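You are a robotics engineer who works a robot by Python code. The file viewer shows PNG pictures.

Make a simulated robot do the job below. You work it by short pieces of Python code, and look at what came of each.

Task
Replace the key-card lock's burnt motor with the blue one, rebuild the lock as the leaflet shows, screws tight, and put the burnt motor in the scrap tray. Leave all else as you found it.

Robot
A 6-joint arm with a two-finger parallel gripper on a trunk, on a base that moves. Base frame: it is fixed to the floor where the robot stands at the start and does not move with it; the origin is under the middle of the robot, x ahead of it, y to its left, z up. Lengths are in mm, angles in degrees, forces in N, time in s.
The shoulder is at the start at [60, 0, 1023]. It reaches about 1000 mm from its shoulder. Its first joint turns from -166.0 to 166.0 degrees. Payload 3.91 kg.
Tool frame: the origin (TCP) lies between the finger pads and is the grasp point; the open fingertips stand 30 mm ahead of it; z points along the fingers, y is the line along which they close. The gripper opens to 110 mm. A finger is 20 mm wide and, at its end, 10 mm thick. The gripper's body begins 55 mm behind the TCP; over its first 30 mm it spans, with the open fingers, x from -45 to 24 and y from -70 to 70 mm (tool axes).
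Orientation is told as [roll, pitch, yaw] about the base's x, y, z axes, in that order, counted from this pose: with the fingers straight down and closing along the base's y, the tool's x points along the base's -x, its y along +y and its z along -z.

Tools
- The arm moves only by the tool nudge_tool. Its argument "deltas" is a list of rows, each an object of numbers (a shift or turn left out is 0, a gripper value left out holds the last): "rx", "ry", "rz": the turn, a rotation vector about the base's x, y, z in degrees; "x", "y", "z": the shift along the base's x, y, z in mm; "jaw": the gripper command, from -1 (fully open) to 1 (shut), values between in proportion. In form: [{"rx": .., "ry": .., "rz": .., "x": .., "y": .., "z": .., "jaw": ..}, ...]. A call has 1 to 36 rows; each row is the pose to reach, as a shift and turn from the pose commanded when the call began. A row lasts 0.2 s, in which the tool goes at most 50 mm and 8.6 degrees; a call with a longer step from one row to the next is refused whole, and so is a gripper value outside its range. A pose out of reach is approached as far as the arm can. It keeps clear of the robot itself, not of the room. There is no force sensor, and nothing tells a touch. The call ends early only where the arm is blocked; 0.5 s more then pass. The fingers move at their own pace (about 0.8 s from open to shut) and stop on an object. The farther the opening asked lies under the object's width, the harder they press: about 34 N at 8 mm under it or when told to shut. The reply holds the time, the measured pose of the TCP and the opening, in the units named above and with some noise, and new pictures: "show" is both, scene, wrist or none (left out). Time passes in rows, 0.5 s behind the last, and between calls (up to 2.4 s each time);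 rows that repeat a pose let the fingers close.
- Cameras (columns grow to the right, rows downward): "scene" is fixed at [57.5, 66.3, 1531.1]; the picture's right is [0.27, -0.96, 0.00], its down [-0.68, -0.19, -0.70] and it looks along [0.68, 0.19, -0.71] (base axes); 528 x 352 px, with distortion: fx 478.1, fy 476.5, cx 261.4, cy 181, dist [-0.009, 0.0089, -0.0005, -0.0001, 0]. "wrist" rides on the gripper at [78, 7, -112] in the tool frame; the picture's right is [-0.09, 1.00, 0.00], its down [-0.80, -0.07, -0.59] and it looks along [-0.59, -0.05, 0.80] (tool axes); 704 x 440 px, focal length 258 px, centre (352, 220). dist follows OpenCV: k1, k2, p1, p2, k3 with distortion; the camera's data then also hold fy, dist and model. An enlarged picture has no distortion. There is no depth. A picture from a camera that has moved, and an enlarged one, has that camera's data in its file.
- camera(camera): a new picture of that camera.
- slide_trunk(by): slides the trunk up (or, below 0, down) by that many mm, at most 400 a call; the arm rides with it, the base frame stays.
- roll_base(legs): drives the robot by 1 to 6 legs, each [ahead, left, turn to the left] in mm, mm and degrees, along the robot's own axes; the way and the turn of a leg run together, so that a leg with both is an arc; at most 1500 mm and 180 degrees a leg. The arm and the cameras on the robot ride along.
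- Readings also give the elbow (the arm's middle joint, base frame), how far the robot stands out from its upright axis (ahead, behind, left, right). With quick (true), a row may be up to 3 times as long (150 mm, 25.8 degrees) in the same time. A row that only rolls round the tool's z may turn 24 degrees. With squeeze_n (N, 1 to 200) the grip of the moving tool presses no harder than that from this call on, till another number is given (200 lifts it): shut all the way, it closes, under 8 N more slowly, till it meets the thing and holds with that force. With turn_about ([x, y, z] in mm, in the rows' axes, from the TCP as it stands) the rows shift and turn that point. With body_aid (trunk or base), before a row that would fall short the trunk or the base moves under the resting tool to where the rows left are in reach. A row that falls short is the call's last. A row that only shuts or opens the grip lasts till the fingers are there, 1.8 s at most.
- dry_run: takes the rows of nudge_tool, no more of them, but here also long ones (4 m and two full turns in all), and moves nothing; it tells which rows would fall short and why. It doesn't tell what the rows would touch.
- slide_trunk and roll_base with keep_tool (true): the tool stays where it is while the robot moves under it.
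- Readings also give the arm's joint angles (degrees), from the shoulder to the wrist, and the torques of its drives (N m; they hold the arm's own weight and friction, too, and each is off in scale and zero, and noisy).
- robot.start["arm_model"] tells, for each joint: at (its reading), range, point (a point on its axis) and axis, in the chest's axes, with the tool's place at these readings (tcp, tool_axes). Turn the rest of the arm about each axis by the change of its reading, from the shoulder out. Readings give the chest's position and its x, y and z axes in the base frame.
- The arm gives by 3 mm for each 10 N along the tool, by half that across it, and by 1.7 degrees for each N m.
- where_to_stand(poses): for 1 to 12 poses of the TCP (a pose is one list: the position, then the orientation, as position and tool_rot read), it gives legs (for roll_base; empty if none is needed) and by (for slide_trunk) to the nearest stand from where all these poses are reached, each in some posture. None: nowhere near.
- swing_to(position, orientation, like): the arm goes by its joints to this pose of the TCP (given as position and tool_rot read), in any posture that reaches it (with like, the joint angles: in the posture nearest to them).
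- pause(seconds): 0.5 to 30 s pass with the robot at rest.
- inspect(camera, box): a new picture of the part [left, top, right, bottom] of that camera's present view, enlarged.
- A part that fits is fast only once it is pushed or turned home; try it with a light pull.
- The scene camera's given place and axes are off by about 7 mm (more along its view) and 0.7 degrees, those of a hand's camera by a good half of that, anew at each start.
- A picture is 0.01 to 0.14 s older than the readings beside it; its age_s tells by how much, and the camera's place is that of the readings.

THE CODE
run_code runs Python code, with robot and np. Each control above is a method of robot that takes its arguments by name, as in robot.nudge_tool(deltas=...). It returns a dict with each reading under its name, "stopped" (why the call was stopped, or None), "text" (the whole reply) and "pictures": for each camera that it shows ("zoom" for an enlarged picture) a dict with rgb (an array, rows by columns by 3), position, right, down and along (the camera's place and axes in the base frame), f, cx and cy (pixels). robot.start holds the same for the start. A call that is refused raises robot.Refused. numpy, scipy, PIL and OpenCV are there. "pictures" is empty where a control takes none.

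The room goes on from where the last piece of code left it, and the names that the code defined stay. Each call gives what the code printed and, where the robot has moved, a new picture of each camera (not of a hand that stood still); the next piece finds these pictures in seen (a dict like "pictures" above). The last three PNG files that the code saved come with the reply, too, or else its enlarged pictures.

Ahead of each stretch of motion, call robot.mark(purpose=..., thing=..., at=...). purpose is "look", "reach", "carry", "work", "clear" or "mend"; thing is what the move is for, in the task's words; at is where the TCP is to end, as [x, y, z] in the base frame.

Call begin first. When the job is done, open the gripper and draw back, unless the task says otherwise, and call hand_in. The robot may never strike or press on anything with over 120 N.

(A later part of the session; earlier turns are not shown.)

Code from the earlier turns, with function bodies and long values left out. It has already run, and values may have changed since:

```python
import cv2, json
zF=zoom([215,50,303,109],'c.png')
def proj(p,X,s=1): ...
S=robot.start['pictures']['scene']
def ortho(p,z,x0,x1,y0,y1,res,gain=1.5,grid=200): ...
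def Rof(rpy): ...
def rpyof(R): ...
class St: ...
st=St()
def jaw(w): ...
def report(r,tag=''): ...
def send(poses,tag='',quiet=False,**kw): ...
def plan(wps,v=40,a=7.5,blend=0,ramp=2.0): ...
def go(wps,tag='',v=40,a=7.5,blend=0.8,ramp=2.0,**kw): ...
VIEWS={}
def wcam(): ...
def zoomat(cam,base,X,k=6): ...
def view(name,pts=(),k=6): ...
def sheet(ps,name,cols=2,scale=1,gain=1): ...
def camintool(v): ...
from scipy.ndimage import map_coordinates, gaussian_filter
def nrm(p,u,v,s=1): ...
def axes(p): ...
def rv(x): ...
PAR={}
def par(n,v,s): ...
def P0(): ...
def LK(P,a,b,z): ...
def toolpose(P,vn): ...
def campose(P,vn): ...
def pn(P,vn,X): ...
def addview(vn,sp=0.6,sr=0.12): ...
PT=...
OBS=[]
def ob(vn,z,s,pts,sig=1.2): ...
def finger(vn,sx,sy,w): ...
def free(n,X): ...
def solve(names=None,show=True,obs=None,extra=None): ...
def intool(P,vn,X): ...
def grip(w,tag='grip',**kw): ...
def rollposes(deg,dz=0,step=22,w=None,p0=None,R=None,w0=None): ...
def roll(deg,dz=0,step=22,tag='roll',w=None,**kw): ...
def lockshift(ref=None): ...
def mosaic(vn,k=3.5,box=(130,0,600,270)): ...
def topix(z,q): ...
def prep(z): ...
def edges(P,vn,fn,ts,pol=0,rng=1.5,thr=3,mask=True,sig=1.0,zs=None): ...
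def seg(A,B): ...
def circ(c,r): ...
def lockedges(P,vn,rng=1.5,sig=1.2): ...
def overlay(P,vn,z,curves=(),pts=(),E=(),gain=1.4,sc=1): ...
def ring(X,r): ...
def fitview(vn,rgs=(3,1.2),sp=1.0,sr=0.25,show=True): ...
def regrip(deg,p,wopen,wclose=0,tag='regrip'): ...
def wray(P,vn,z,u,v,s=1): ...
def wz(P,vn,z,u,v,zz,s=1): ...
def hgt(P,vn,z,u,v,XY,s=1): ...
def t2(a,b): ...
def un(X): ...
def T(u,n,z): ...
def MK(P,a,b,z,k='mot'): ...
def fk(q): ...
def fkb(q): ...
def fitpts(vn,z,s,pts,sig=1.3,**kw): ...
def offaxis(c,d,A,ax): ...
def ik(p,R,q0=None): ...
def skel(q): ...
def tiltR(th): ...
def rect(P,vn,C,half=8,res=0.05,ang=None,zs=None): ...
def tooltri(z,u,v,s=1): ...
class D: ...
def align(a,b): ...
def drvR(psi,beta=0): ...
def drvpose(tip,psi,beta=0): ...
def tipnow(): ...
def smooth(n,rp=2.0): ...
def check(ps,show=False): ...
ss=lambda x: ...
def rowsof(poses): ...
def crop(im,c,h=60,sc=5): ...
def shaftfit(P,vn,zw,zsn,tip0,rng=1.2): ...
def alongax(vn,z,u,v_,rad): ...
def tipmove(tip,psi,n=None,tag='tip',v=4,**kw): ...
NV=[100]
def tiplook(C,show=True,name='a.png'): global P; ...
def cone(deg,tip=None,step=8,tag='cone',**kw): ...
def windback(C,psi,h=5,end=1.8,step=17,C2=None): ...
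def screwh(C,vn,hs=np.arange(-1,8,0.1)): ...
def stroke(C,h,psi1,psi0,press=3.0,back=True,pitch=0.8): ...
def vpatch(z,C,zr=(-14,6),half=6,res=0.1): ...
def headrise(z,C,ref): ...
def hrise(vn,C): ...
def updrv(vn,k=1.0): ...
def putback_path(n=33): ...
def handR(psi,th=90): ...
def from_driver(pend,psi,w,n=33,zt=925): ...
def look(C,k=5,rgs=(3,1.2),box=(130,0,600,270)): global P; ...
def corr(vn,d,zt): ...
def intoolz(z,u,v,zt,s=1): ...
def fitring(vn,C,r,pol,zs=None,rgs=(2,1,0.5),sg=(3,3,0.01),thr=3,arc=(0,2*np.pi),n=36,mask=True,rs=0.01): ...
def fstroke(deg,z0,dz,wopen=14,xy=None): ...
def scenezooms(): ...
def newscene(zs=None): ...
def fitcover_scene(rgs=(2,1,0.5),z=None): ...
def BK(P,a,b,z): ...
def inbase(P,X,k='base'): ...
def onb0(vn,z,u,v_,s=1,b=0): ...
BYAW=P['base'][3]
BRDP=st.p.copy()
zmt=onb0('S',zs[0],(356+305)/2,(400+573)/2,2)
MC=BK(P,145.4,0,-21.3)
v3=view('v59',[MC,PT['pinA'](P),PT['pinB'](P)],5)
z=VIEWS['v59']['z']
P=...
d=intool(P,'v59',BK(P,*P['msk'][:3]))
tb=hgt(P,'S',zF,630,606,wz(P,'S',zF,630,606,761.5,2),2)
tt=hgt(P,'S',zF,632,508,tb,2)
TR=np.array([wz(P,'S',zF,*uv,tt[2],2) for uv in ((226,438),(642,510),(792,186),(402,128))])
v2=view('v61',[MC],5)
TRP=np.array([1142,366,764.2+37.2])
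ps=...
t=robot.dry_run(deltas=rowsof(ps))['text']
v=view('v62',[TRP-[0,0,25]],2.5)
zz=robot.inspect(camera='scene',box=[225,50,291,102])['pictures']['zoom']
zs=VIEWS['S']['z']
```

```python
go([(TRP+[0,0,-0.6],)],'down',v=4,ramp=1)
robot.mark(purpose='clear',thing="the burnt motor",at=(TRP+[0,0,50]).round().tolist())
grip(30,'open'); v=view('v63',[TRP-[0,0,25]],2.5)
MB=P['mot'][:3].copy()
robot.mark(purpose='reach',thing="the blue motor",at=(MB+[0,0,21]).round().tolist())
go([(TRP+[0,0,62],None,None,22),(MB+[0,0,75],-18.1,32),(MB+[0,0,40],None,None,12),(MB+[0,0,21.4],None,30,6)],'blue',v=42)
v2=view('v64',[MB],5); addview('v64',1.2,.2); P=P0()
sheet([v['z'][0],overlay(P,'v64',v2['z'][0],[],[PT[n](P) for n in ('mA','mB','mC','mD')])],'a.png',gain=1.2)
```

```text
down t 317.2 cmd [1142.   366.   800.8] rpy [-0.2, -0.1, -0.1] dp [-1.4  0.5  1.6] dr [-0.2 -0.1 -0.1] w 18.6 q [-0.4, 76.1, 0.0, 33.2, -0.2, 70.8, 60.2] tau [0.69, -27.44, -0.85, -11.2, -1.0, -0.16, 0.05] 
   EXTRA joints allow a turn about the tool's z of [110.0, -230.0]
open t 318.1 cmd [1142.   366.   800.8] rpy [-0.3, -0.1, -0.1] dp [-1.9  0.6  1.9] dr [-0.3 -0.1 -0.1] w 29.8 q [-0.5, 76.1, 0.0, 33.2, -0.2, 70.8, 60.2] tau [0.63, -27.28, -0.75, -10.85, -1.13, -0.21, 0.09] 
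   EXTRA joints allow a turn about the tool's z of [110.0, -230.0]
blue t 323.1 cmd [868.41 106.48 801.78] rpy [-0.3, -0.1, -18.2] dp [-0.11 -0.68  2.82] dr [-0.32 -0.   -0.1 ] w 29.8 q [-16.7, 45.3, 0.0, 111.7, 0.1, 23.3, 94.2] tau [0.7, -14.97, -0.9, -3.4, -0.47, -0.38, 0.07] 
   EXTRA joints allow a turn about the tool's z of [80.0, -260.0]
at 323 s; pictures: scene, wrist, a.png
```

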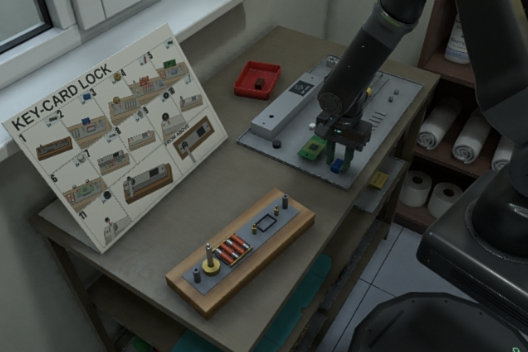

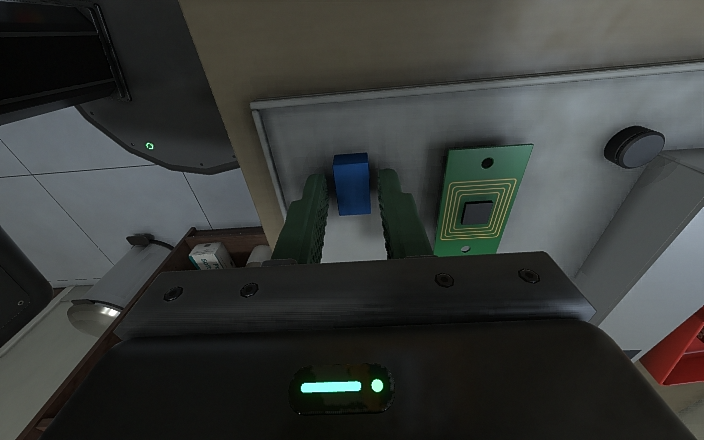

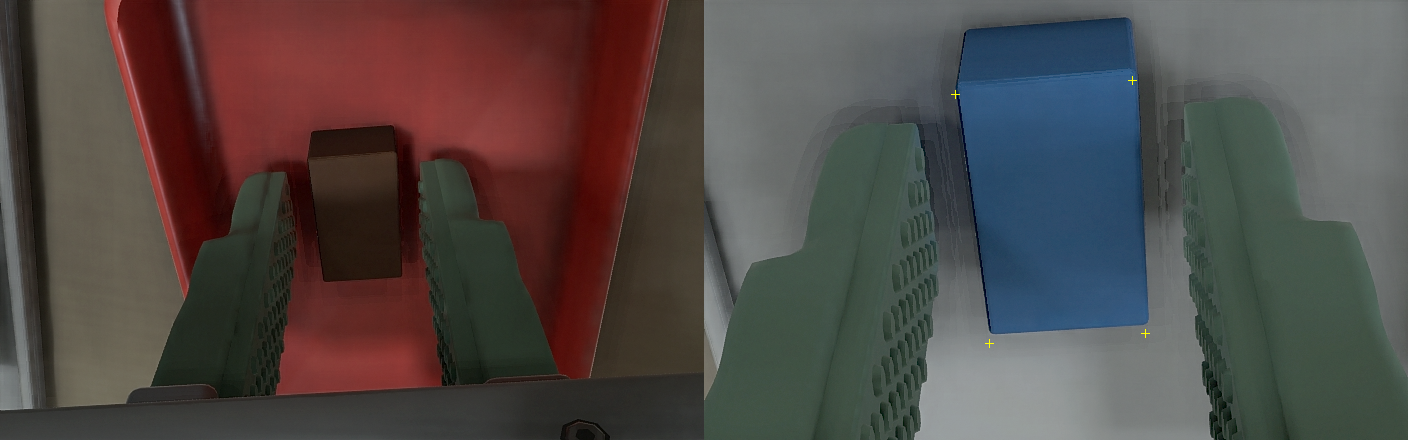

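```python
grip(0)
robot.mark(purpose='carry',thing="the blue motor",at=(MC+[0,0,22]).round().tolist())
MC=BK(P,145.4,0,-20.3); BYAW=P['base'][3]
go([(st.p+[0,0,15],None,None,10),(st.p+[0,0,85],None,None,30),(MC+[0.5,-0.3,72],BYAW),(MC+[0.5,-0.3,45],None,None,12),(MC+[0.5,-0.3,32],None,None,5)],'carry',v=35)
v=view('v65',[MC+[0,0,8],PT['pinA'](P),PT['pinB'](P)],5); mosaic('v65',box=(180,0,540,270)); addview('v65',1.2,.2); P=P0()
zz=zoomat('scene',S,(265,215),6)
sheet([v['z'][0],v['z'][1],v['z'][2],zz],'a.png',gain=1.3)
```

```text
grip t 323.8 cmd [868.41 106.48 801.78] rpy [0.0, 0.3, -18.1] dp [ 0.69 -0.38  3.32] dr [0.09 0.29 0.  ] w 18.9 q [-16.6, 45.1, 0.0, 111.9, 0.8, 22.9, 93.5] tau [0.33, -14.77, -0.84, -3.18, -0.58, -0.32, 0.06] 
   EXTRA joints allow a turn about the tool's z of [80.0, -260.0]
carry t 328.3 cmd [642.34 215.42 844.76] rpy [-0.2, 0.0, -27.5] dp [-1.94 -0.92  1.74] dr [-0.18  0.09 -0.1 ] w 18.9 q [-48.4, 44.4, 0.0, 97.2, 0.2, 38.4, 135.4] tau [0.32, -17.12, -0.76, -6.0, -0.84, -0.27, 0.07] 
   EXTRA joints allow a turn about the tool's z of [30.0, -300.0]
at 328 s; pictures: scene, wrist, a.png
```

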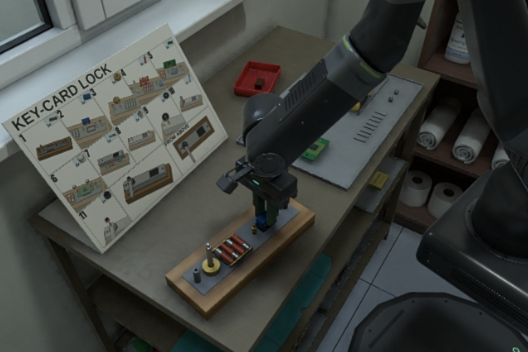

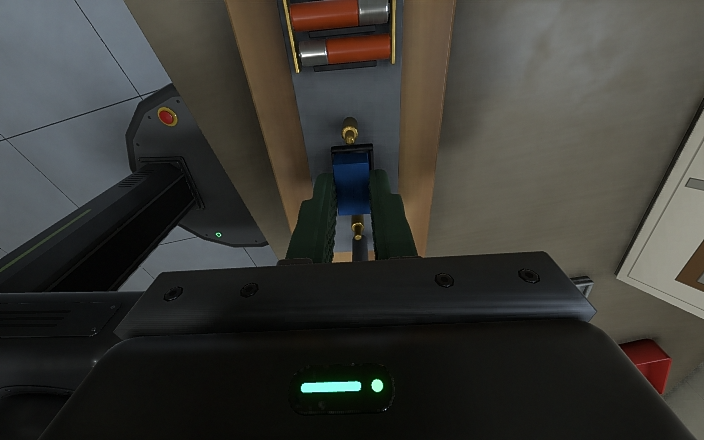

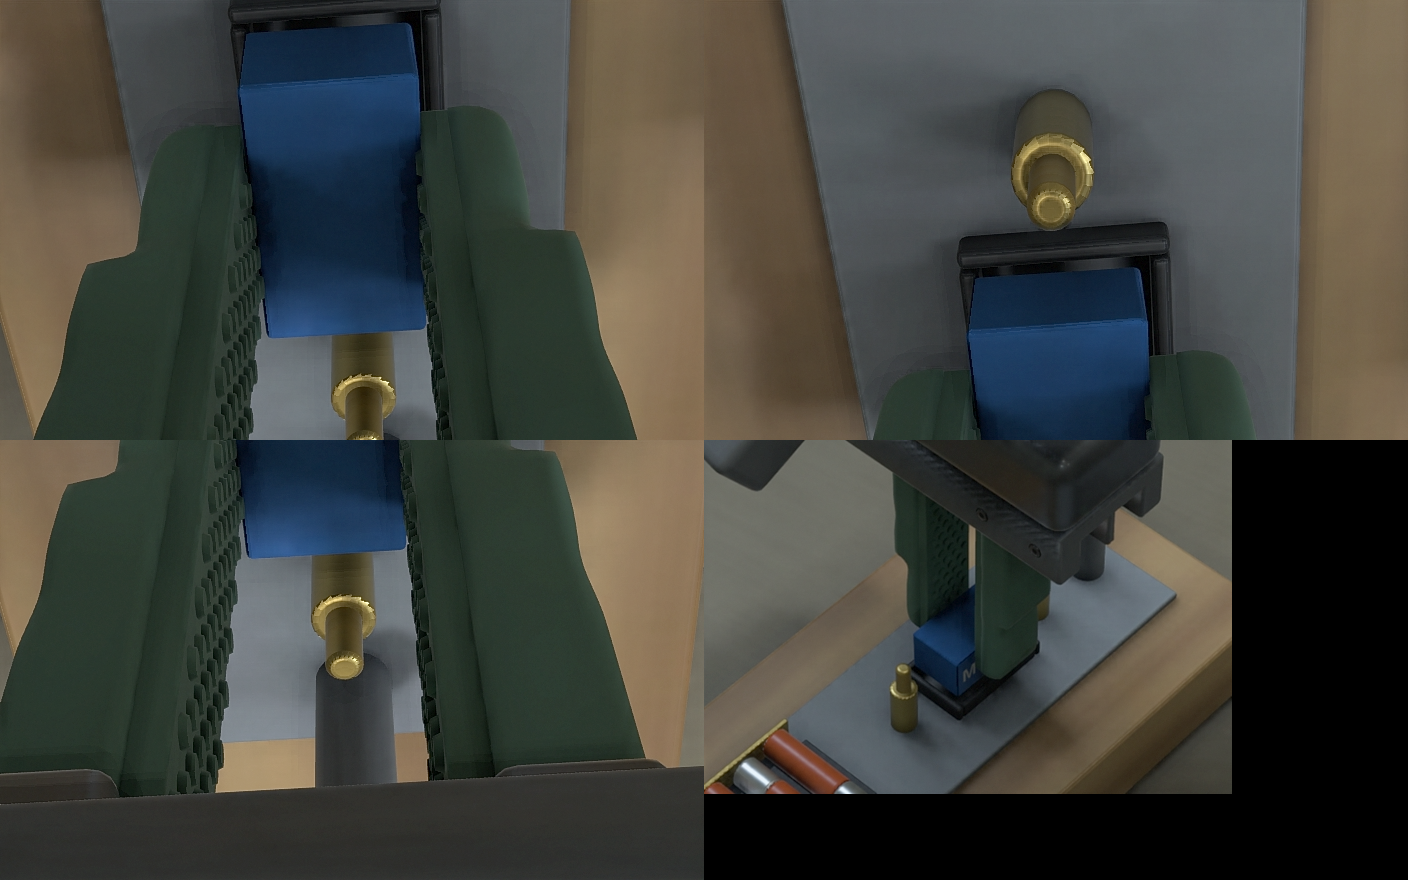

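```python
def cedges(P,vn,fn,ts,pol,rng,chan,thr=2,**kw):
    zs=kw.pop('zs',None) or VIEWS[vn]['z']; out=[]
    for z in zs:
        prep(z); k='_c'+chan
        if k not in z:
            a=np.sqrt(z['rgb'].astype(np.float32)+4)*16; z[k]=gaussian_filter({'br':a[...,2]-a[...,0],'gr':a[...,1]-(a[...,0]+a[...,2])/2}[chan],0.8)
        out.append(dict(z,_g=z[k]))
    return edges(P,vn,fn,ts,pol,rng,thr=thr,zs=out,**kw)
def plateedges(P,vn,rng=1.5):
    E=[cedges(P,vn,seg(A,B),np.linspace(.02,.98,n),1,rng,'br',sig=1.5) for A,B,n in (('pNR','pFR',50),('pFR','pFL',12),('pFL','pNL',50),('pNL','pNR',12))]
    return [e for e in E if e]
z=VIEWS['v65']['z']; ob('v65',z[1],1,dict(pinA=(347,209)),1); ob('v65',z[2],1,dict(pinB=(344.5,226)),1)
P=solve(['v_v65'],True,[o for o in OBS if o[0]=='v65'],[])
EB={}
for rg in (1.5,0.8):
    for k in ('v44','v50','v53','v59','v65'): EB[k]=plateedges(P,k,rg)
    P=solve(['base','postz','plz','pl','bd','capA','capB','pin','msk','v_v44','v_v50','v_v53','v_v59','v_v65'],['base','pin','msk','pl','plz','v_v59','v_v65'] if rg<1 else False,OBS,[e for k in EB for e in EB[k]])
print({k:[(e.n,round(float(np.median(np.abs(e(P)))),2)) for e in EB[k]] for k in EB})
# motor in the hand
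par('mh',[0,0,22.5,0],[5,2,3,3])
def MH(P,vn,a,b,h=0):
    p,R=toolpose(P,vn); x,y,zt,t=P['mh']; return p+R@(np.array([x,y,zt+h])+rv([0,0,t])@np.array([-a*P['msk'][3],b*P['msk'][4],0]))
for n,(a,b,h) in dict(hNL=(-1,1,0),hNR=(-1,-1,0),hFL=(1,1,0),hFR=(1,-1,0),hNLb=(-1,1,15.8),hNRb=(-1,-1,15.8)).items(): PT['m'+n]=lambda P,a=a,b=b,h=h:MH(P,'v65',a,b,h)
n0=len(OBS); ob('v65',z[0],1,dict(mhNR=(239,86),mhNL=(418,73),mhFR=(267,338),mhFL=(427,329),mhNRb=(245,33),mhNLb=(411,22)),1.5); ob('S',zz,1,dict(mhNR=(254,214),mhNL=(210,187),mhNRb=(254,255)),1)
P=solve(['mh'],True,OBS[n0:],[]); del OBS[n0:]
print('motor centre in base',inbase(P,MH(P,'v65',0,0)),'ends',inbase(P,MH(P,'v65',-1,0)),inbase(P,MH(P,'v65',1,0)),'socket',P['msk'])
```

```text
v_v65 [-1.66 -0.22  0.14 -0.01 -0.01  0.06] +- [0.18 0.15 0.45 0.2  0.2  0.12]
rms 0.13897508398994457 []
rms 0.5657959256735867 []
base [512.8  282.69 833.06 -27.43] +- [0.32 0.18 0.   0.06]
plz [-36.75] +- [0.62]
pl [-45.15 216.17  29.37] +- [0.55 0.5  0.11]
pin [113.55 177.43  -8.72] +- [0.25 0.33 0.46]
msk [145.24   0.11 -20.45  16.84   9.73] +- [0.34 0.11 0.55 0.12 0.09]
v_v59 [-0.62  0.86 -1.35  0.   -0.1   0.04] +- [0.31 0.22 0.41 0.15 0.18 0.14]
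v_v65 [-1.54 -0.28 -0.12 -0.08  0.    0.08] +- [0.3  0.21 0.38 0.12 0.11 0.08]
rms 0.5646868452002031 []
{'v44': [(29, 0.14), (9, 0.0), (19, 0.03)], 'v50': [(18, 0.03), (5, 0.02), (19, 0.18)], 'v53': [(31, 0.03), (10, 0.16), (25, 0.15)], 'v59': [(8, 0.08), (7, 0.0)], 'v65': [(20, 0.05), (4, 0.08), (20, 0.03)]}
mh [ 0.71  0.21 22.14  0.71] +- [0.23 0.09 0.43 0.27]
rms 2.9025543364144393 [('v65', 'mhNL', [-0.6, 2.4]), ('S', 'mhNR', [-1.6, 10.1]), ('S', 'mhNL', [-1.9, 5.0])]
motor centre in base [144.03  -0.82 -10.56] ends [127.19  -0.64 -10.57] [160.87  -1.   -10.55] socket [145.24   0.11 -20.45  16.84   9.73]
at 328 s; pictures: none, as the robot has not moved
```

```python
n0=len(OBS); ob('v65',z[0],1,dict(mhNR=(241,86),mhNL=(418,73),mhFR=(268,338),mhFL=(427,329),mhNRb=(246,33),mhNLb=(412,22)),1.5)
PAR['mh'][2][3]=0.05; P=solve(['mh'],True,OBS[n0:],[]); del OBS[n0:]
def box(f): return [np.array([f(-1,-1,h),f(1,-1,h),f(1,1,h),f(-1,1,h),f(-1,-1,h)]) for h in (0,15.8)]+[np.array([f(a,b,0),f(a,b,15.8)]) for a in(-1,1) for b in(-1,1)]
print('motor centre in base',inbase(P,MH(P,'v65',0,0)))
o=overlay(P,'S',zz,box(lambda a,b,h:MH(P,'v65',a,b,h)),sc=4); o2=overlay(P,'S',zz,[],sc=4)
sheet([o[560:1200,720:1420],o2[560:1200,720:1420]],'a.png')
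```

```text
mh [ 0.59  0.39 22.65  0.03] +- [0.33 0.09 0.61 0.05]
rms 1.3872822166519119 [('v65', 'mhFR', [3.1, 0.3])]
motor centre in base [144.15  -0.63 -11.07]
at 328 s; pictures: a.png
```

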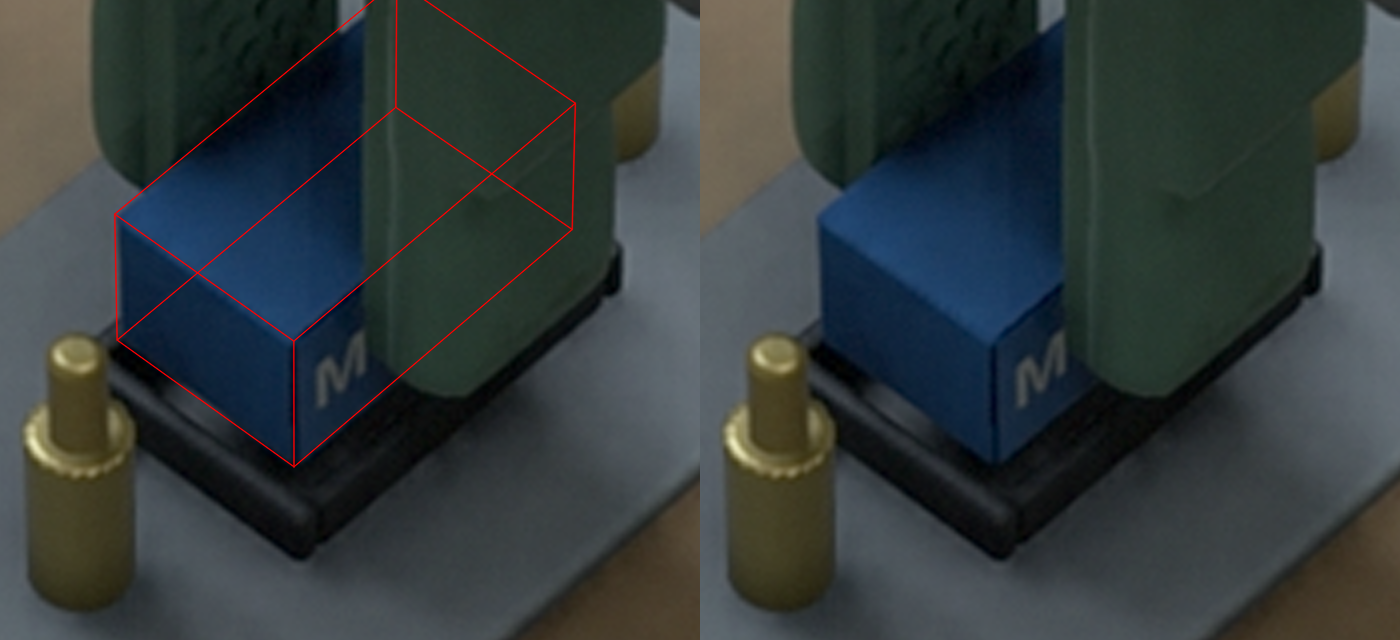

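```python
def track(vr,vn,n,half=3.0,srch=3.5,sig=0.12):
    """find point n in view vn by its look in view vr; adds an observation"""
    P=P0(); X=PT[n](P); g=lambda a:a.astype(np.float32)
    T_=g(rect(P,vr,X,half,0.05,ang=0)); I=g(rect(P,vn,X,half+srch,0.05,ang=0)); m=cv2.matchTemplate(I,T_,cv2.TM_CCOEFF_NORMED); _,mx,_,l=cv2.minMaxLoc(m)
    X2=X+[l[0]*.05-srch,-(l[1]*.05-srch),0]; c,_=campose(P,vn)
    if mx>0.6: OBS.append((vn,n,pn(P,vn,X2),sig/np.linalg.norm(X-c)))
    return n,np.round(X2-X,2)[:2].tolist(),round(mx,2)
def blook(vr,names,k=5,extra=(),pts=()):
    global P
    NV[0]+=1; vn='t%d'%NV[0]; view(vn,list(pts)+[PT[n](P) for n in names],k); mosaic(vn,box=(180,0,540,270)); addview(vn,1.2,.2)
    tr=[track(vr,vn,n) for n in names]; o=[o for o in OBS if o[0]==vn]; P=solve(['v_'+vn],False,o,[])
    for rg in (1.5,0.8): EB[vn]=plateedges(P,vn,rg); P=solve(['v_'+vn],False,o,EB[vn])
    print(vn,'hand delta',P['v_'+vn],tr,[e.n for e in EB[vn]]); return vn
RB=rv([0,0,P['base'][3]])
go([(st.p+RB@[1.0,0.6,-3.6],)],'adj',v=2,ramp=1)
vn=blook('v65',['pinA','pinB']); mc=inbase(P,MH(P,vn,0,0)); print(mc)
```

```text
adj t 329.1 cmd [643.5  215.49 841.16] rpy [-0.3, 0.0, -27.5] dp [-0.4  -0.79  2.04] dr [-0.27  0.14 -0.1 ] w 18.9 q [-48.2, 44.7, 0.0, 97.4, 0.2, 38.0, 135.1] tau [0.53, -16.89, -0.95, -6.35, -0.83, -0.37, 0.12] 
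   EXTRA joints allow a turn about the tool's z of [30.0, -300.0]
rms 0.1268767686005346 []
rms 0.06089559148269973 []
rms 0.057606674520761784 []
t131 hand delta [-0.56 -0.55  0.52 -0.06 -0.    0.09] [('pinA', [0.45, 0.7], 0.97), ('pinB', [0.15, 0.75], 0.96)] [19, 4, 19]
[146.14   0.18 -14.04]
at 329 s; pictures: scene, wrist, 1019_zoom.png, 1020_zoom.png, 1021_zoom.png
```

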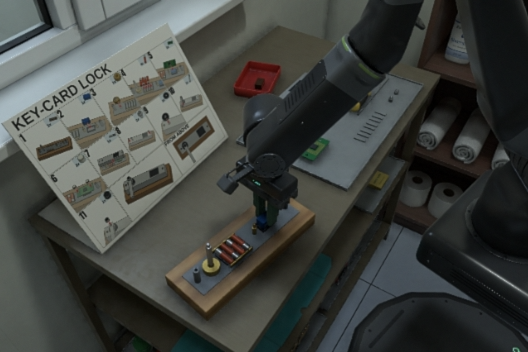

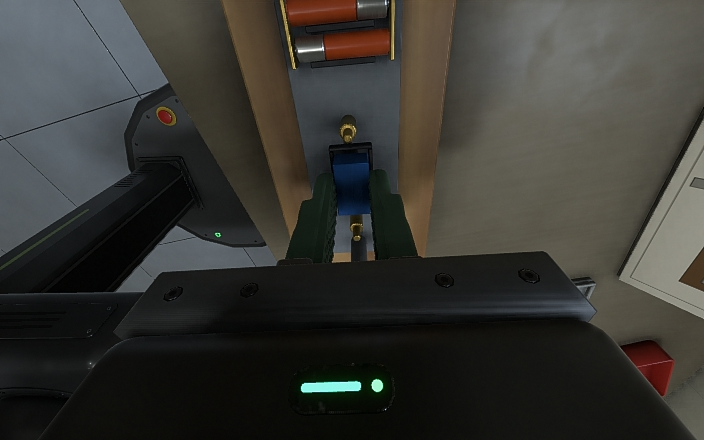

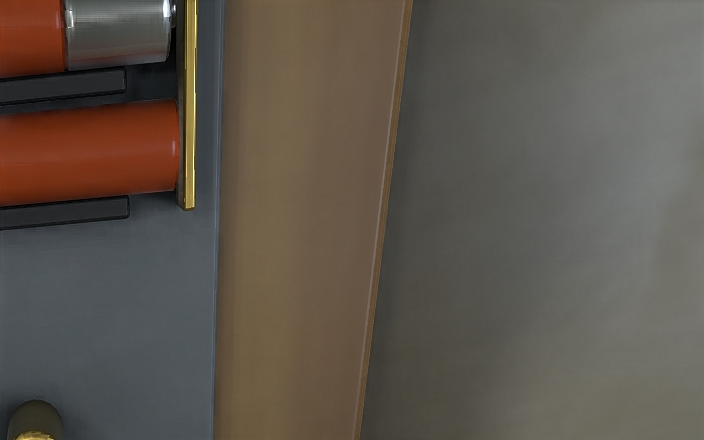

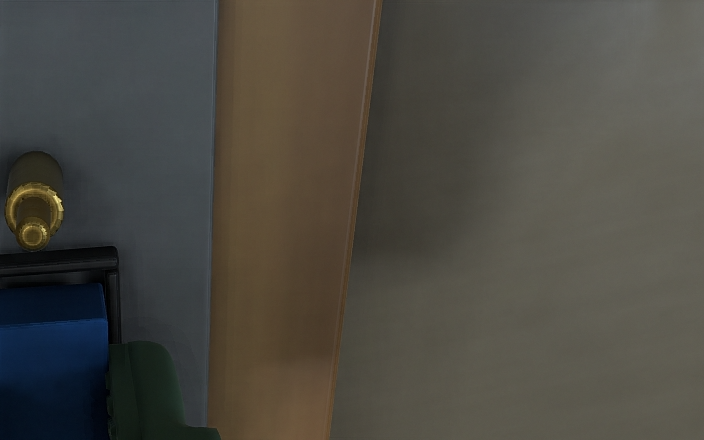

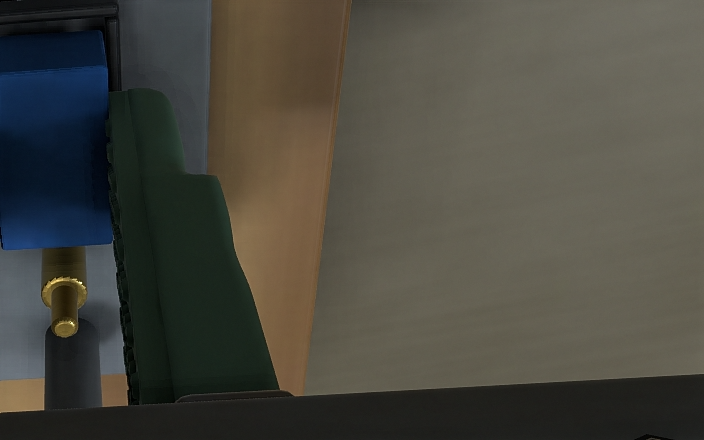

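```python
robot.mark(purpose='work',thing="the blue motor",at=(st.p+[0,0,-10]).round().tolist())
p1=st.p+RB@[-0.7,-0.1,0]
send([(p1+[0,0,dz],st.R,0) for dz in (-0.5,-1.8,-3.2,-4.6,-6,-7.2)],'insert')
vn=blook('v65',['pinA','pinB']); mc=inbase(P,MH(P,vn,0,0)); print(mc)
zz=zoomat('scene',S,(265,215),6); sheet([VIEWS[vn]['z'][0],zz],'a.png',gain=1.3)
```

```text
insert t 330.5 cmd [642.83 215.72 833.96] rpy [-0.1, 0.1, -27.4] dp [-0.33 -1.52  2.84] dr [-0.04  0.13  0.  ] w 18.9 q [-48.1, 45.5, 0.0, 97.4, 0.4, 37.0, 134.7] tau [1.52, -15.72, -0.94, -4.91, -0.89, -0.09, 0.05] 
   EXTRA joints allow a turn about the tool's z of [30.0, -300.0]
rms 0.1837918865057436 []
rms 0.12615006847697485 []
rms 0.140094315707844 []
t132 hand delta [-0.02 -0.3   1.32  0.01  0.12  0.15] [('pinA', [-0.35, 0.65], 0.94), ('pinB', [-0.95, 0.8], 0.93)] [19, 18]
[145.75   0.56 -20.44]
at 331 s; pictures: scene, wrist, a.png
```

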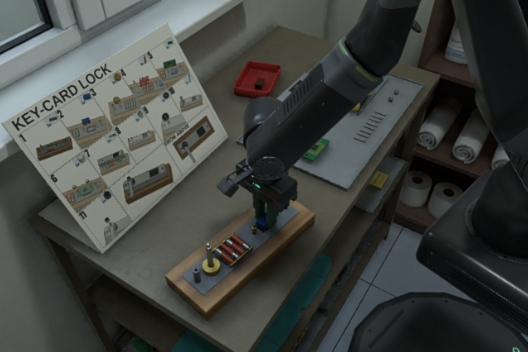

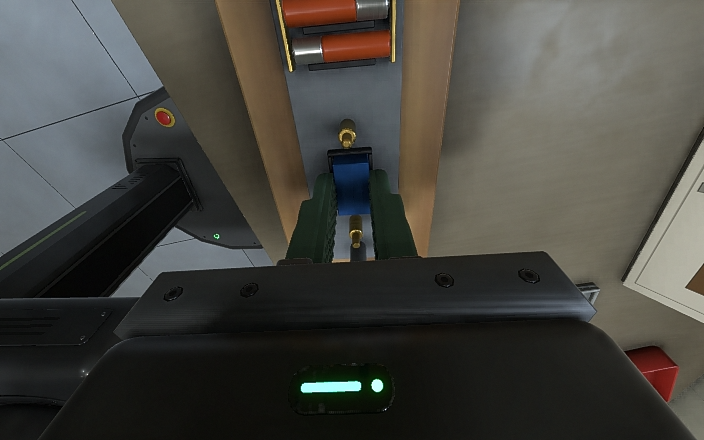

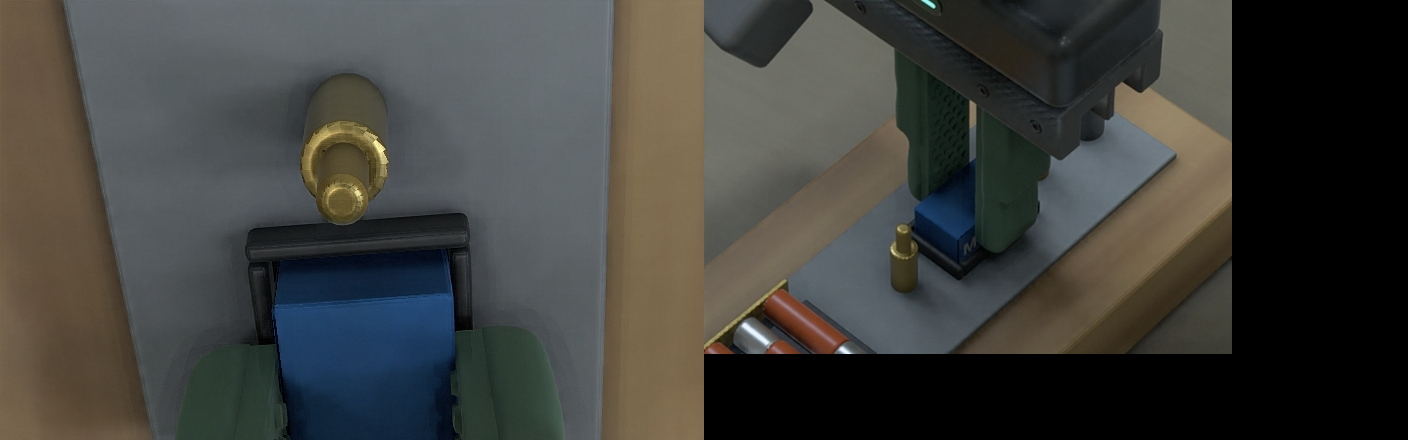

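```python
def quiet_solve(*a,**k):
    import io,contextlib
    with contextlib.redirect_stdout(io.StringIO()): return _solve(*a,**k)
if '_solve' not in globals(): _solve=solve
def solve(names=None,show=True,obs=None,extra=None): return _solve(names,show,obs,extra) if show else quiet_solve(names,show,obs,extra)
pn0=st.p+RB@[-0.3,-0.4,0]+[0,0,0.9]   # about neutral
send([(pn0+[0,0,dz],st.R,0) for dz in (-2.2,-3.8,-5.2)],'press')
vn=blook('v65',['pinA','pinB']); print(inbase(P,MH(P,vn,0,0))); a_=VIEWS[vn]['z'][0]
send([(pn0+[0,0,dz],st.R,0) for dz in (-2.5,-0.3,1.0,1.6)],'pull')
vn=blook('v65',['pinA','pinB']); print(inbase(P,MH(P,vn,0,0))); b_=VIEWS[vn]['z'][0]
zz2=zoomat('scene',S,(265,215),6); sheet([a_,b_,crop(zz['rgb'],(250,240),55,4),crop(zz2['rgb'],(250,240),55,4)],'a.png',gain=1.3)
```

```text
press t 331.3 cmd [642.38 215.51 829.66] rpy [0.0, 0.2, -27.5] dp [ 0.02 -1.41  6.94] dr [ 0.09  0.18 -0.1 ] w 18.9 q [-48.2, 45.6, 0.0, 97.4, 0.1, 36.7, 135.2] tau [0.2, -11.59, -0.88, -2.0, -0.25, 0.29, 0.11] 
   EXTRA joints allow a turn about the tool's z of [30.0, -300.0]
t133 hand delta [ 0.77 -0.37  4.11 -0.12  0.13  0.09] [('pinA', [-2.0, 1.25], 0.91), ('pinB', [-3.5, 2.25], 0.41)] [19]
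[146.2    0.41 -21.94]
pull t 332.4 cmd [642.38 215.51 836.46] rpy [-0.2, 0.0, -27.6] dp [ 0.82 -0.81  2.54] dr [-0.18  0.09 -0.2 ] w 18.9 q [-48.2, 45.3, 0.0, 97.3, 0.2, 37.4, 135.1] tau [0.36, -17.35, -0.99, -5.76, -0.77, -0.2, 0.08] 
   EXTRA joints allow a turn about the tool's z of [30.0, -300.0]
t134 hand delta [ 0.14 -0.1   0.6  -0.06  0.    0.08] [('pinA', [-0.3, 0.25], 0.95), ('pinB', [-0.6, 0.35], 0.94)] [19, 4, 20]
[145.55   0.4  -18.66]
at 332 s; pictures: scene, wrist, a.png
```

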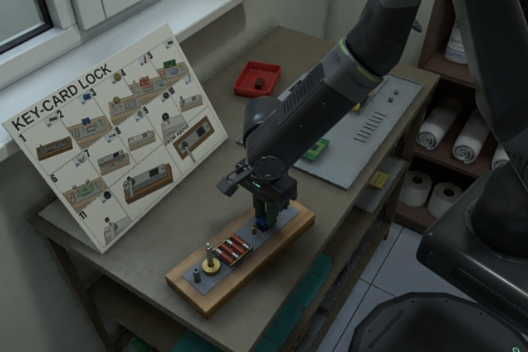

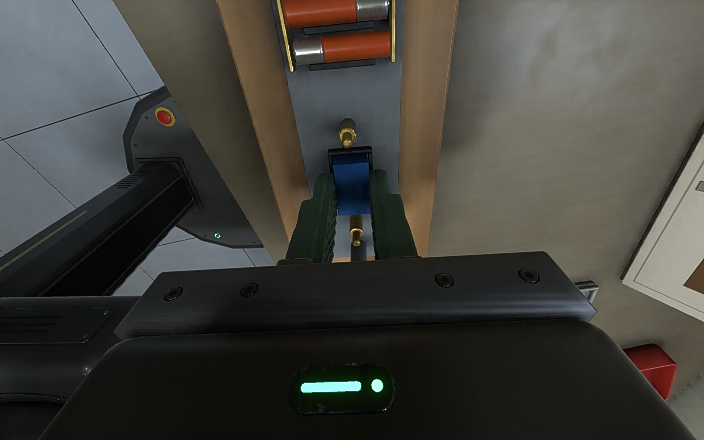

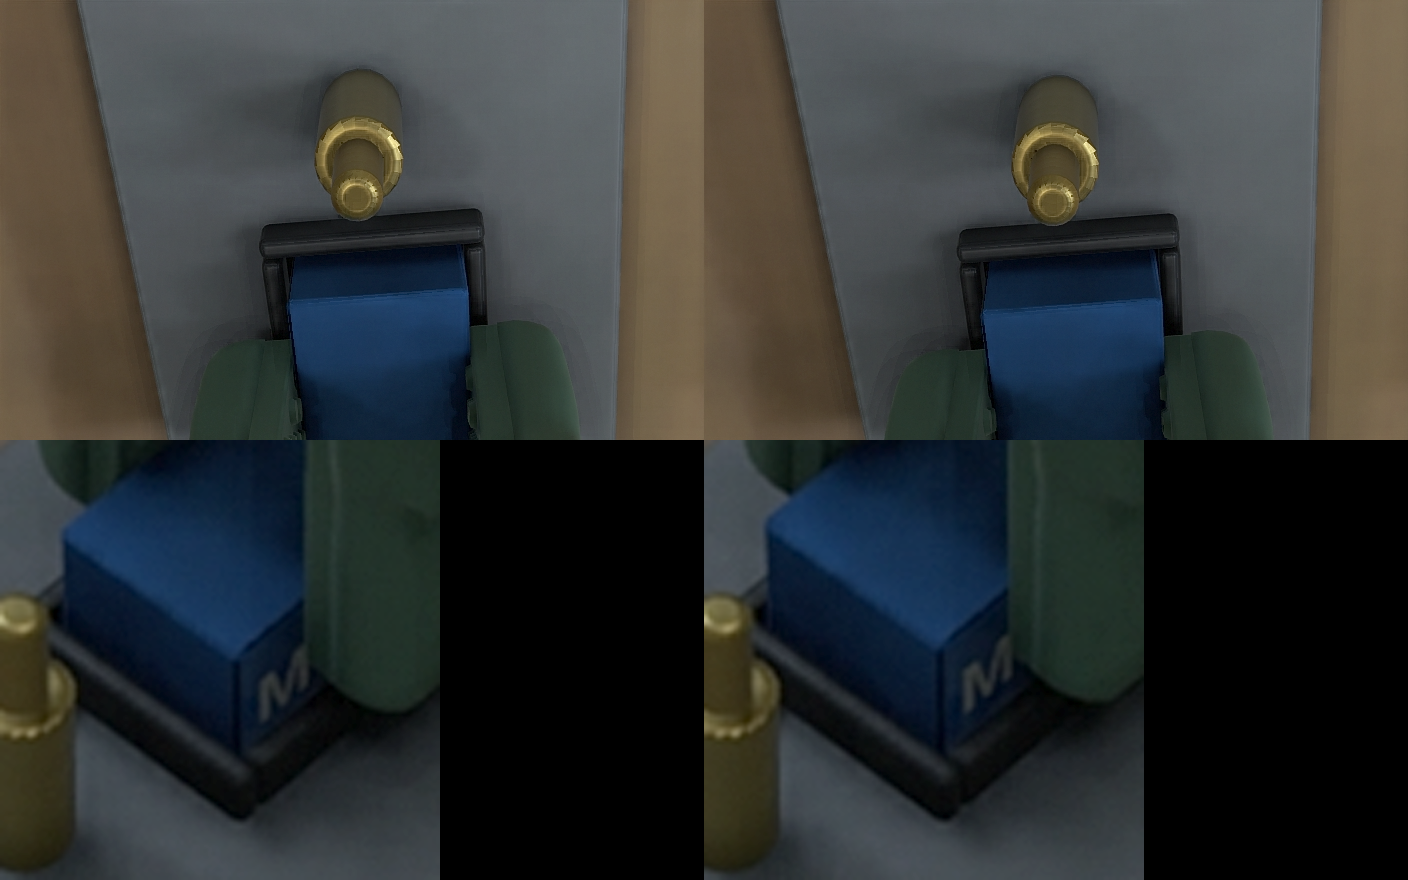

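```python
send([(pn0+[0,0,dz],st.R,0) for dz in (0,-2.5,-5,-7.5,-9.5)],'press')
zz=zoomat('scene',S,(265,215),6)
send([(pn0+[0,0,dz],st.R,0) for dz in (-6,-2.5,-0.3,1.2)],'pull')
vn=blook('v65',['pinA','pinB']); print(inbase(P,MH(P,vn,0,0))); b_=VIEWS[vn]['z'][0]
zz2=zoomat('scene',S,(265,215),6); sheet([crop(zz['rgb'],(250,240),55,4),crop(zz2['rgb'],(250,240),55,4),b_['rgb'][:,130:570]],'a.png',gain=1.3,cols=3)
```

```text
press t 333.6 cmd [642.38 215.51 825.36] rpy [0.2, 0.2, -27.5] dp [-0.58 -1.01 11.74] dr [ 0.27  0.09 -0.1 ] w 18.9 q [-48.3, 45.7, 0.0, 97.4, 0.0, 36.7, 135.3] tau [0.25, -6.69, -1.0, -1.86, 0.36, -0.96, 0.03] 
   EXTRA joints allow a turn about the tool's z of [30.0, -300.0]
pull t 334.5 cmd [642.38 215.51 836.06] rpy [-0.1, 0.0, -27.6] dp [-0.88 -0.51  1.44] dr [-0.09  0.05 -0.2 ] w 18.9 q [-48.3, 45.5, 0.0, 97.3, 0.1, 37.3, 135.3] tau [0.26, -17.84, -0.63, -6.2, -0.76, -0.28, 0.07] 
   EXTRA joints allow a turn about the tool's z of [30.0, -300.0]
t135 hand delta [-0.56  0.07 -0.7  -0.01 -0.03  0.09] [('pinA', [0.8, -0.2], 0.95), ('pinB', [1.05, -0.4], 0.92)] [20, 19]
[144.86   0.26 -20.35]
at 335 s; pictures: scene, wrist, a.png
```

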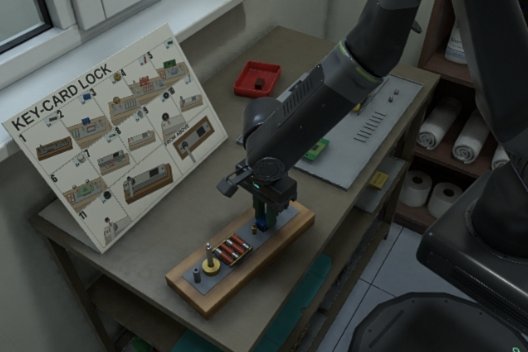

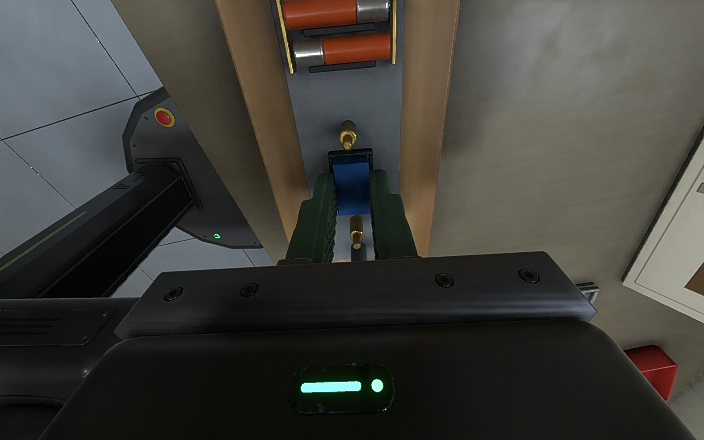

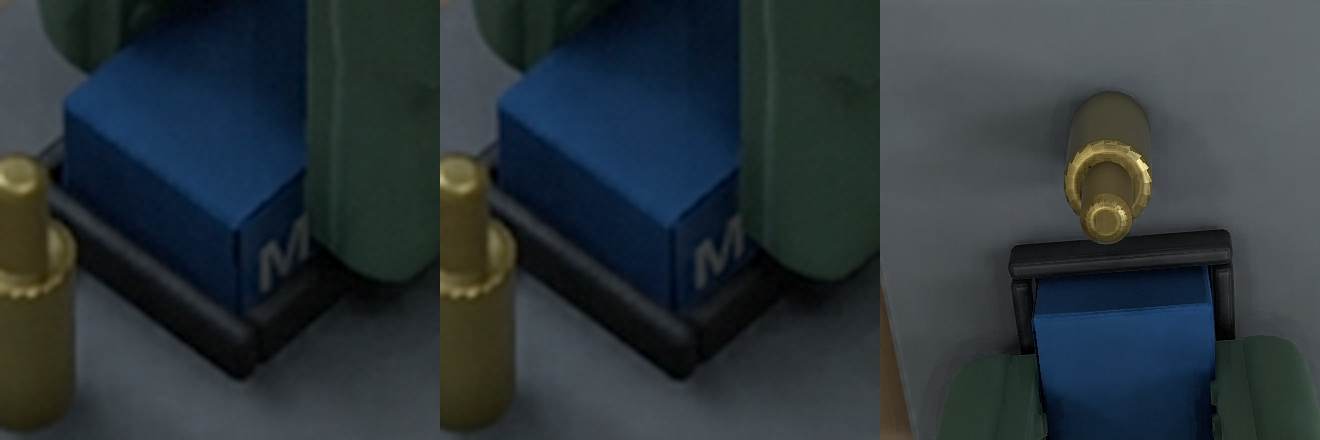

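```python
send([(pn0+[0,0,dz],st.R,0) for dz in (1.7,2.1)],'pull')
vn=blook('v65',['pinA','pinB']); print(inbase(P,MH(P,vn,0,0)))
zz3=zoomat('scene',S,(265,215),6); sheet([crop(z_['rgb'],(250,240),55,4) for z_ in (zz,zz2,zz3)],'a.png',gain=1.3,cols=3)
```

```text
pull t 335.2 cmd [642.38 215.51 836.96] rpy [-0.1, 0.1, -27.6] dp [-0.48 -1.11  2.14] dr [-0.04  0.13 -0.2 ] w 18.8 q [-48.3, 45.3, 0.0, 97.3, 0.2, 37.5, 135.2] tau [0.18, -17.27, -0.83, -5.53, -0.86, -0.2, 0.11] 
   EXTRA joints allow a turn about the tool's z of [30.0, -300.0]
t136 hand delta [-0.34  0.22  0.22 -0.05  0.01  0.08] [('pinA', [0.3, -0.15], 0.96), ('pinB', [0.15, -0.15], 0.95)] [20, 4, 19]
[144.97   0.47 -18.53]
at 335 s; pictures: scene, wrist, a.png
```

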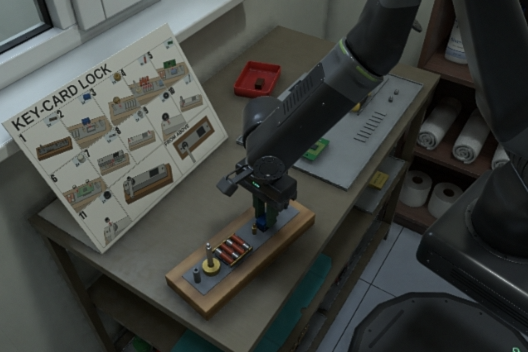

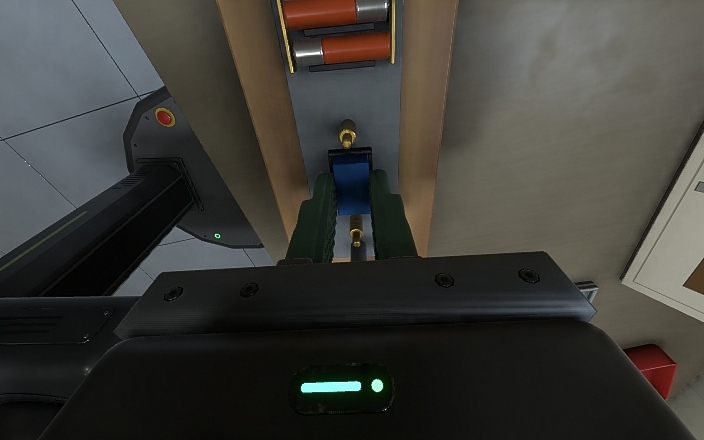

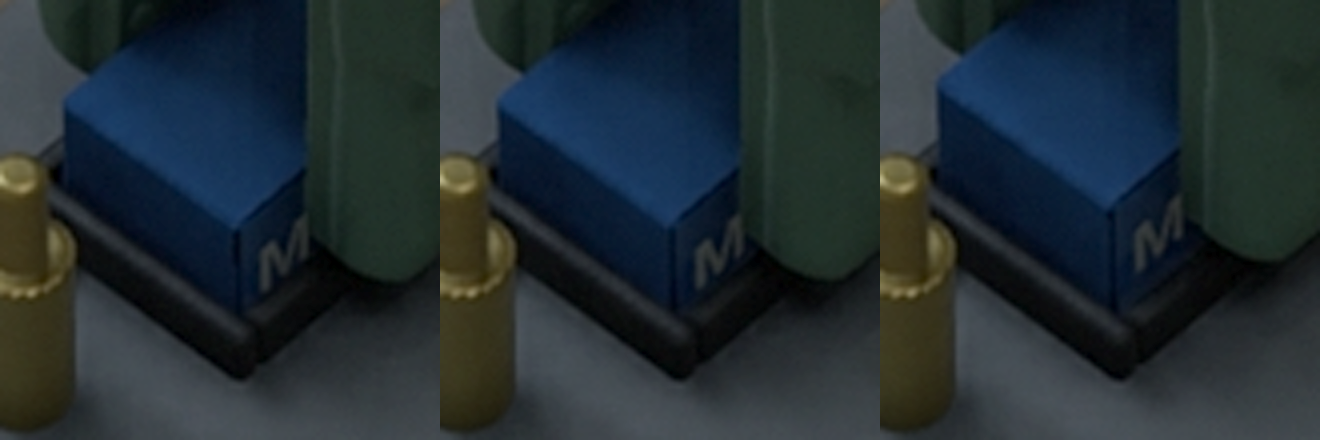

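```python
p2=pn0+RB@[0.2,-0.2,0]
send([(p2+[0,0,dz],st.R,0) for dz in (0,-2.5,-5,-7.5,-9)],'press')
robot.mark(purpose='clear',thing="the blue motor",at=(st.p+[0,0,55]).round().tolist())
send([(p2+[0,0,dz],st.R,0) for dz in (-5.5,-2.5,-1.8)]+[(p2+[0,0,-1.8],st.R,30)],'release')
vn=blook('v65',['pinA','pinB'],pts=[MC]); a_=overlay(P,vn,VIEWS[vn]['z'][0],[],[PT[n](P) for n in ('kNL','kNR','kFL','kFR')],gain=1)
robot.mark(purpose='reach',thing="the board",at=BRDP.round().tolist())
go([(st.p+[0,0,55],None,None,20),(BRDP+[0,0,62],-18.2,56),(BRDP+[0,0,22],None,None,12),(BRDP+[0,0,0.3],None,55,6)],'board',v=40)
v=view('v66',[BRDP-[0,0,20]],2.5); mosaic('v66',box=(150,60,540,270)); addview('v66',1.2,.2)
zb_=robot.inspect(camera='scene',box=[238,178,326,237])['pictures']['zoom']; P=P0()
sheet([a_,overlay(P,'S',zb_,[],[PT[n](P) for n in ('kNL','kNR','kFL','kFR')],gain=1),v['z'][0]],'a.png',gain=1.3)
```

```text
press t 336.4 cmd [642.47 215.24 825.86] rpy [0.3, 0.2, -27.3] dp [ 0.83 -0.94 10.84] dr [0.36 0.04 0.1 ] w 18.8 q [-48.3, 45.7, 0.0, 97.3, 0.1, 36.8, 135.3] tau [0.03, -7.72, -1.08, -2.26, 0.27, -1.0, 0.07] 
   EXTRA joints allow a turn about the tool's z of [30.0, -300.0]
release t 337.7 cmd [642.47 215.24 833.06] rpy [0.0, 0.0, -27.4] dp [-1.47 -0.94  2.04] dr [0. 0. 0.] w 29.9 q [-48.3, 45.7, 0.0, 97.3, 0.1, 36.9, 135.3] tau [1.03, -17.56, -1.01, -5.52, -0.71, -0.26, 0.03] 
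   EXTRA joints allow a turn about the tool's z of [30.0, -300.0]
t137 hand delta [-0.9   0.48  0.5   0.02 -0.    0.14] [('pinA', [0.8, -0.3], 0.93), ('pinB', [0.45, -0.3], 0.93)] [17, 17]
board t 341.6 cmd [910.2  171.81 800.3 ] rpy [0.1, 0.0, -18.2] dp [ 0.   -0.71  1.5 ] dr [ 0.09 -0.03  0.  ] w 56.0 q [-13.4, 49.4, 0.0, 98.7, 0.0, 31.7, 91.2] tau [0.14, -18.07, -0.8, -4.37, -0.83, -0.37, 0.11] 
   EXTRA joints allow a turn about the tool's z of [80.0, -260.0]
at 342 s; pictures: scene, wrist, a.png
```

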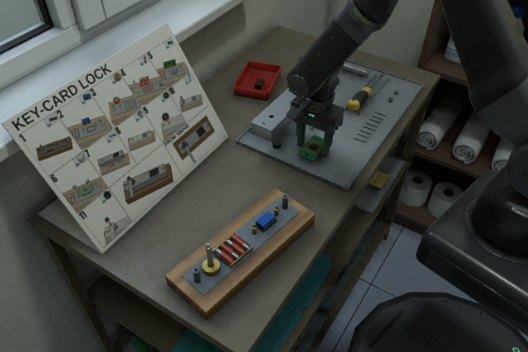

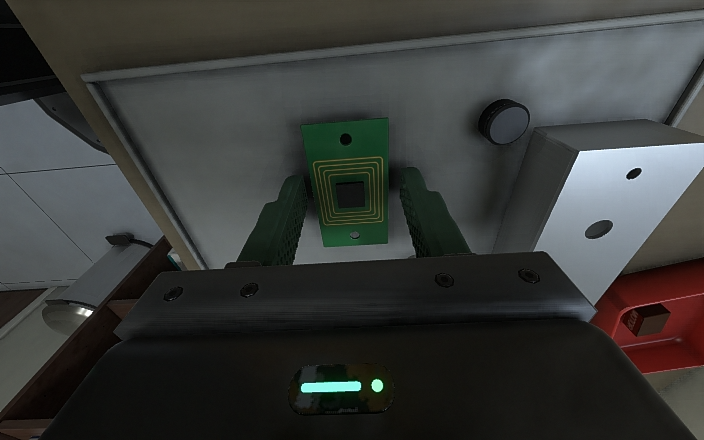

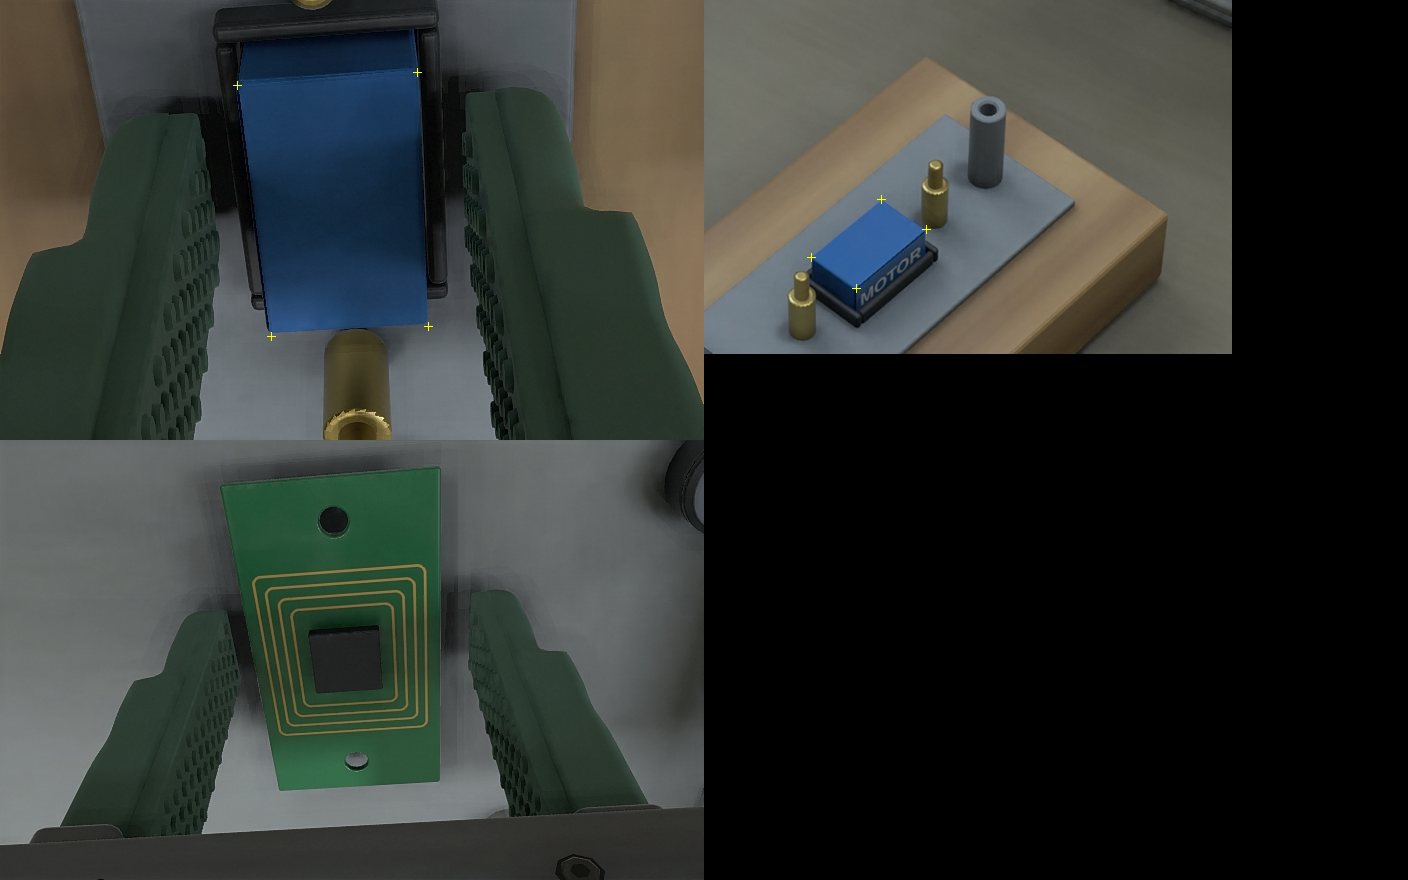

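```python
def addpt(n,vr,z,u,v_,zrel):
    X=inbase(P,wz(P,vr,z,u,v_,833.06+zrel)); PT[n]=lambda P,X=X:BK(P,*X); print(n,X)
addpt('barL','v65',VIEWS['v65']['base'],394.5,60,-26); addpt('barR','v65',VIEWS['v65']['base'],298,70,-26)
grip(0,squeeze_n=18)
BC=BK(P,145.45,0,0)
robot.mark(purpose='carry',thing="the board",at=(BC+[0,0,7]).round().tolist())
off=RB@[-1.0,0,0]
go([(st.p+[0,0,12],None,None,8),(st.p+[0,0,85],None,None,30),(BC+off+[0,0,55],BYAW),(BC+off+[0,0,32],None,None,10),(BC+off+[0,0,19.5],None,None,4)],'carry',v=35)
vn=blook('v65',['barL','barR'],pts=[BK(P,113.5,0,-4),BK(P,177.4,0,-4)])
sheet(VIEWS[vn]['z'][:2],'a.png',gain=1.3)
```

```text
barL [ 82.25  24.43 -26.  ]
barR [ 82.65 -22.8  -26.  ]
grip t 342.8 cmd [910.2  171.81 800.3 ] rpy [-0.1, 0.0, -18.3] dp [-0.1  -0.71  1.2 ] dr [-0.09  0.03 -0.1 ] w 43.0 q [-13.4, 49.5, 0.0, 98.6, 0.0, 31.9, 91.3] tau [0.48, -16.85, -0.73, -5.27, -0.6, -0.26, 0.04] 
   EXTRA joints allow a turn about the tool's z of [80.0, -260.0]
carry t 347.1 cmd [641.01 216.15 852.56] rpy [-0.1, 0.2, -27.5] dp [-1.01  0.95  0.04] dr [ 0.    0.22 -0.1 ] w 43.0 q [-48.4, 43.6, 0.0, 96.9, 0.4, 39.4, 135.1] tau [0.14, -17.03, -0.7, -6.48, -0.87, -0.34, 0.12] 
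   EXTRA joints allow a turn about the tool's z of [30.0, -300.0]
t138 hand delta [-1.    0.86 -0.77  0.06  0.16  0.08] [('barL', [1.25, -0.8], 0.95), ('barR', [1.15, -0.95], 0.95)] [11, 10, 21]
at 347 s; pictures: scene, wrist, a.png
```

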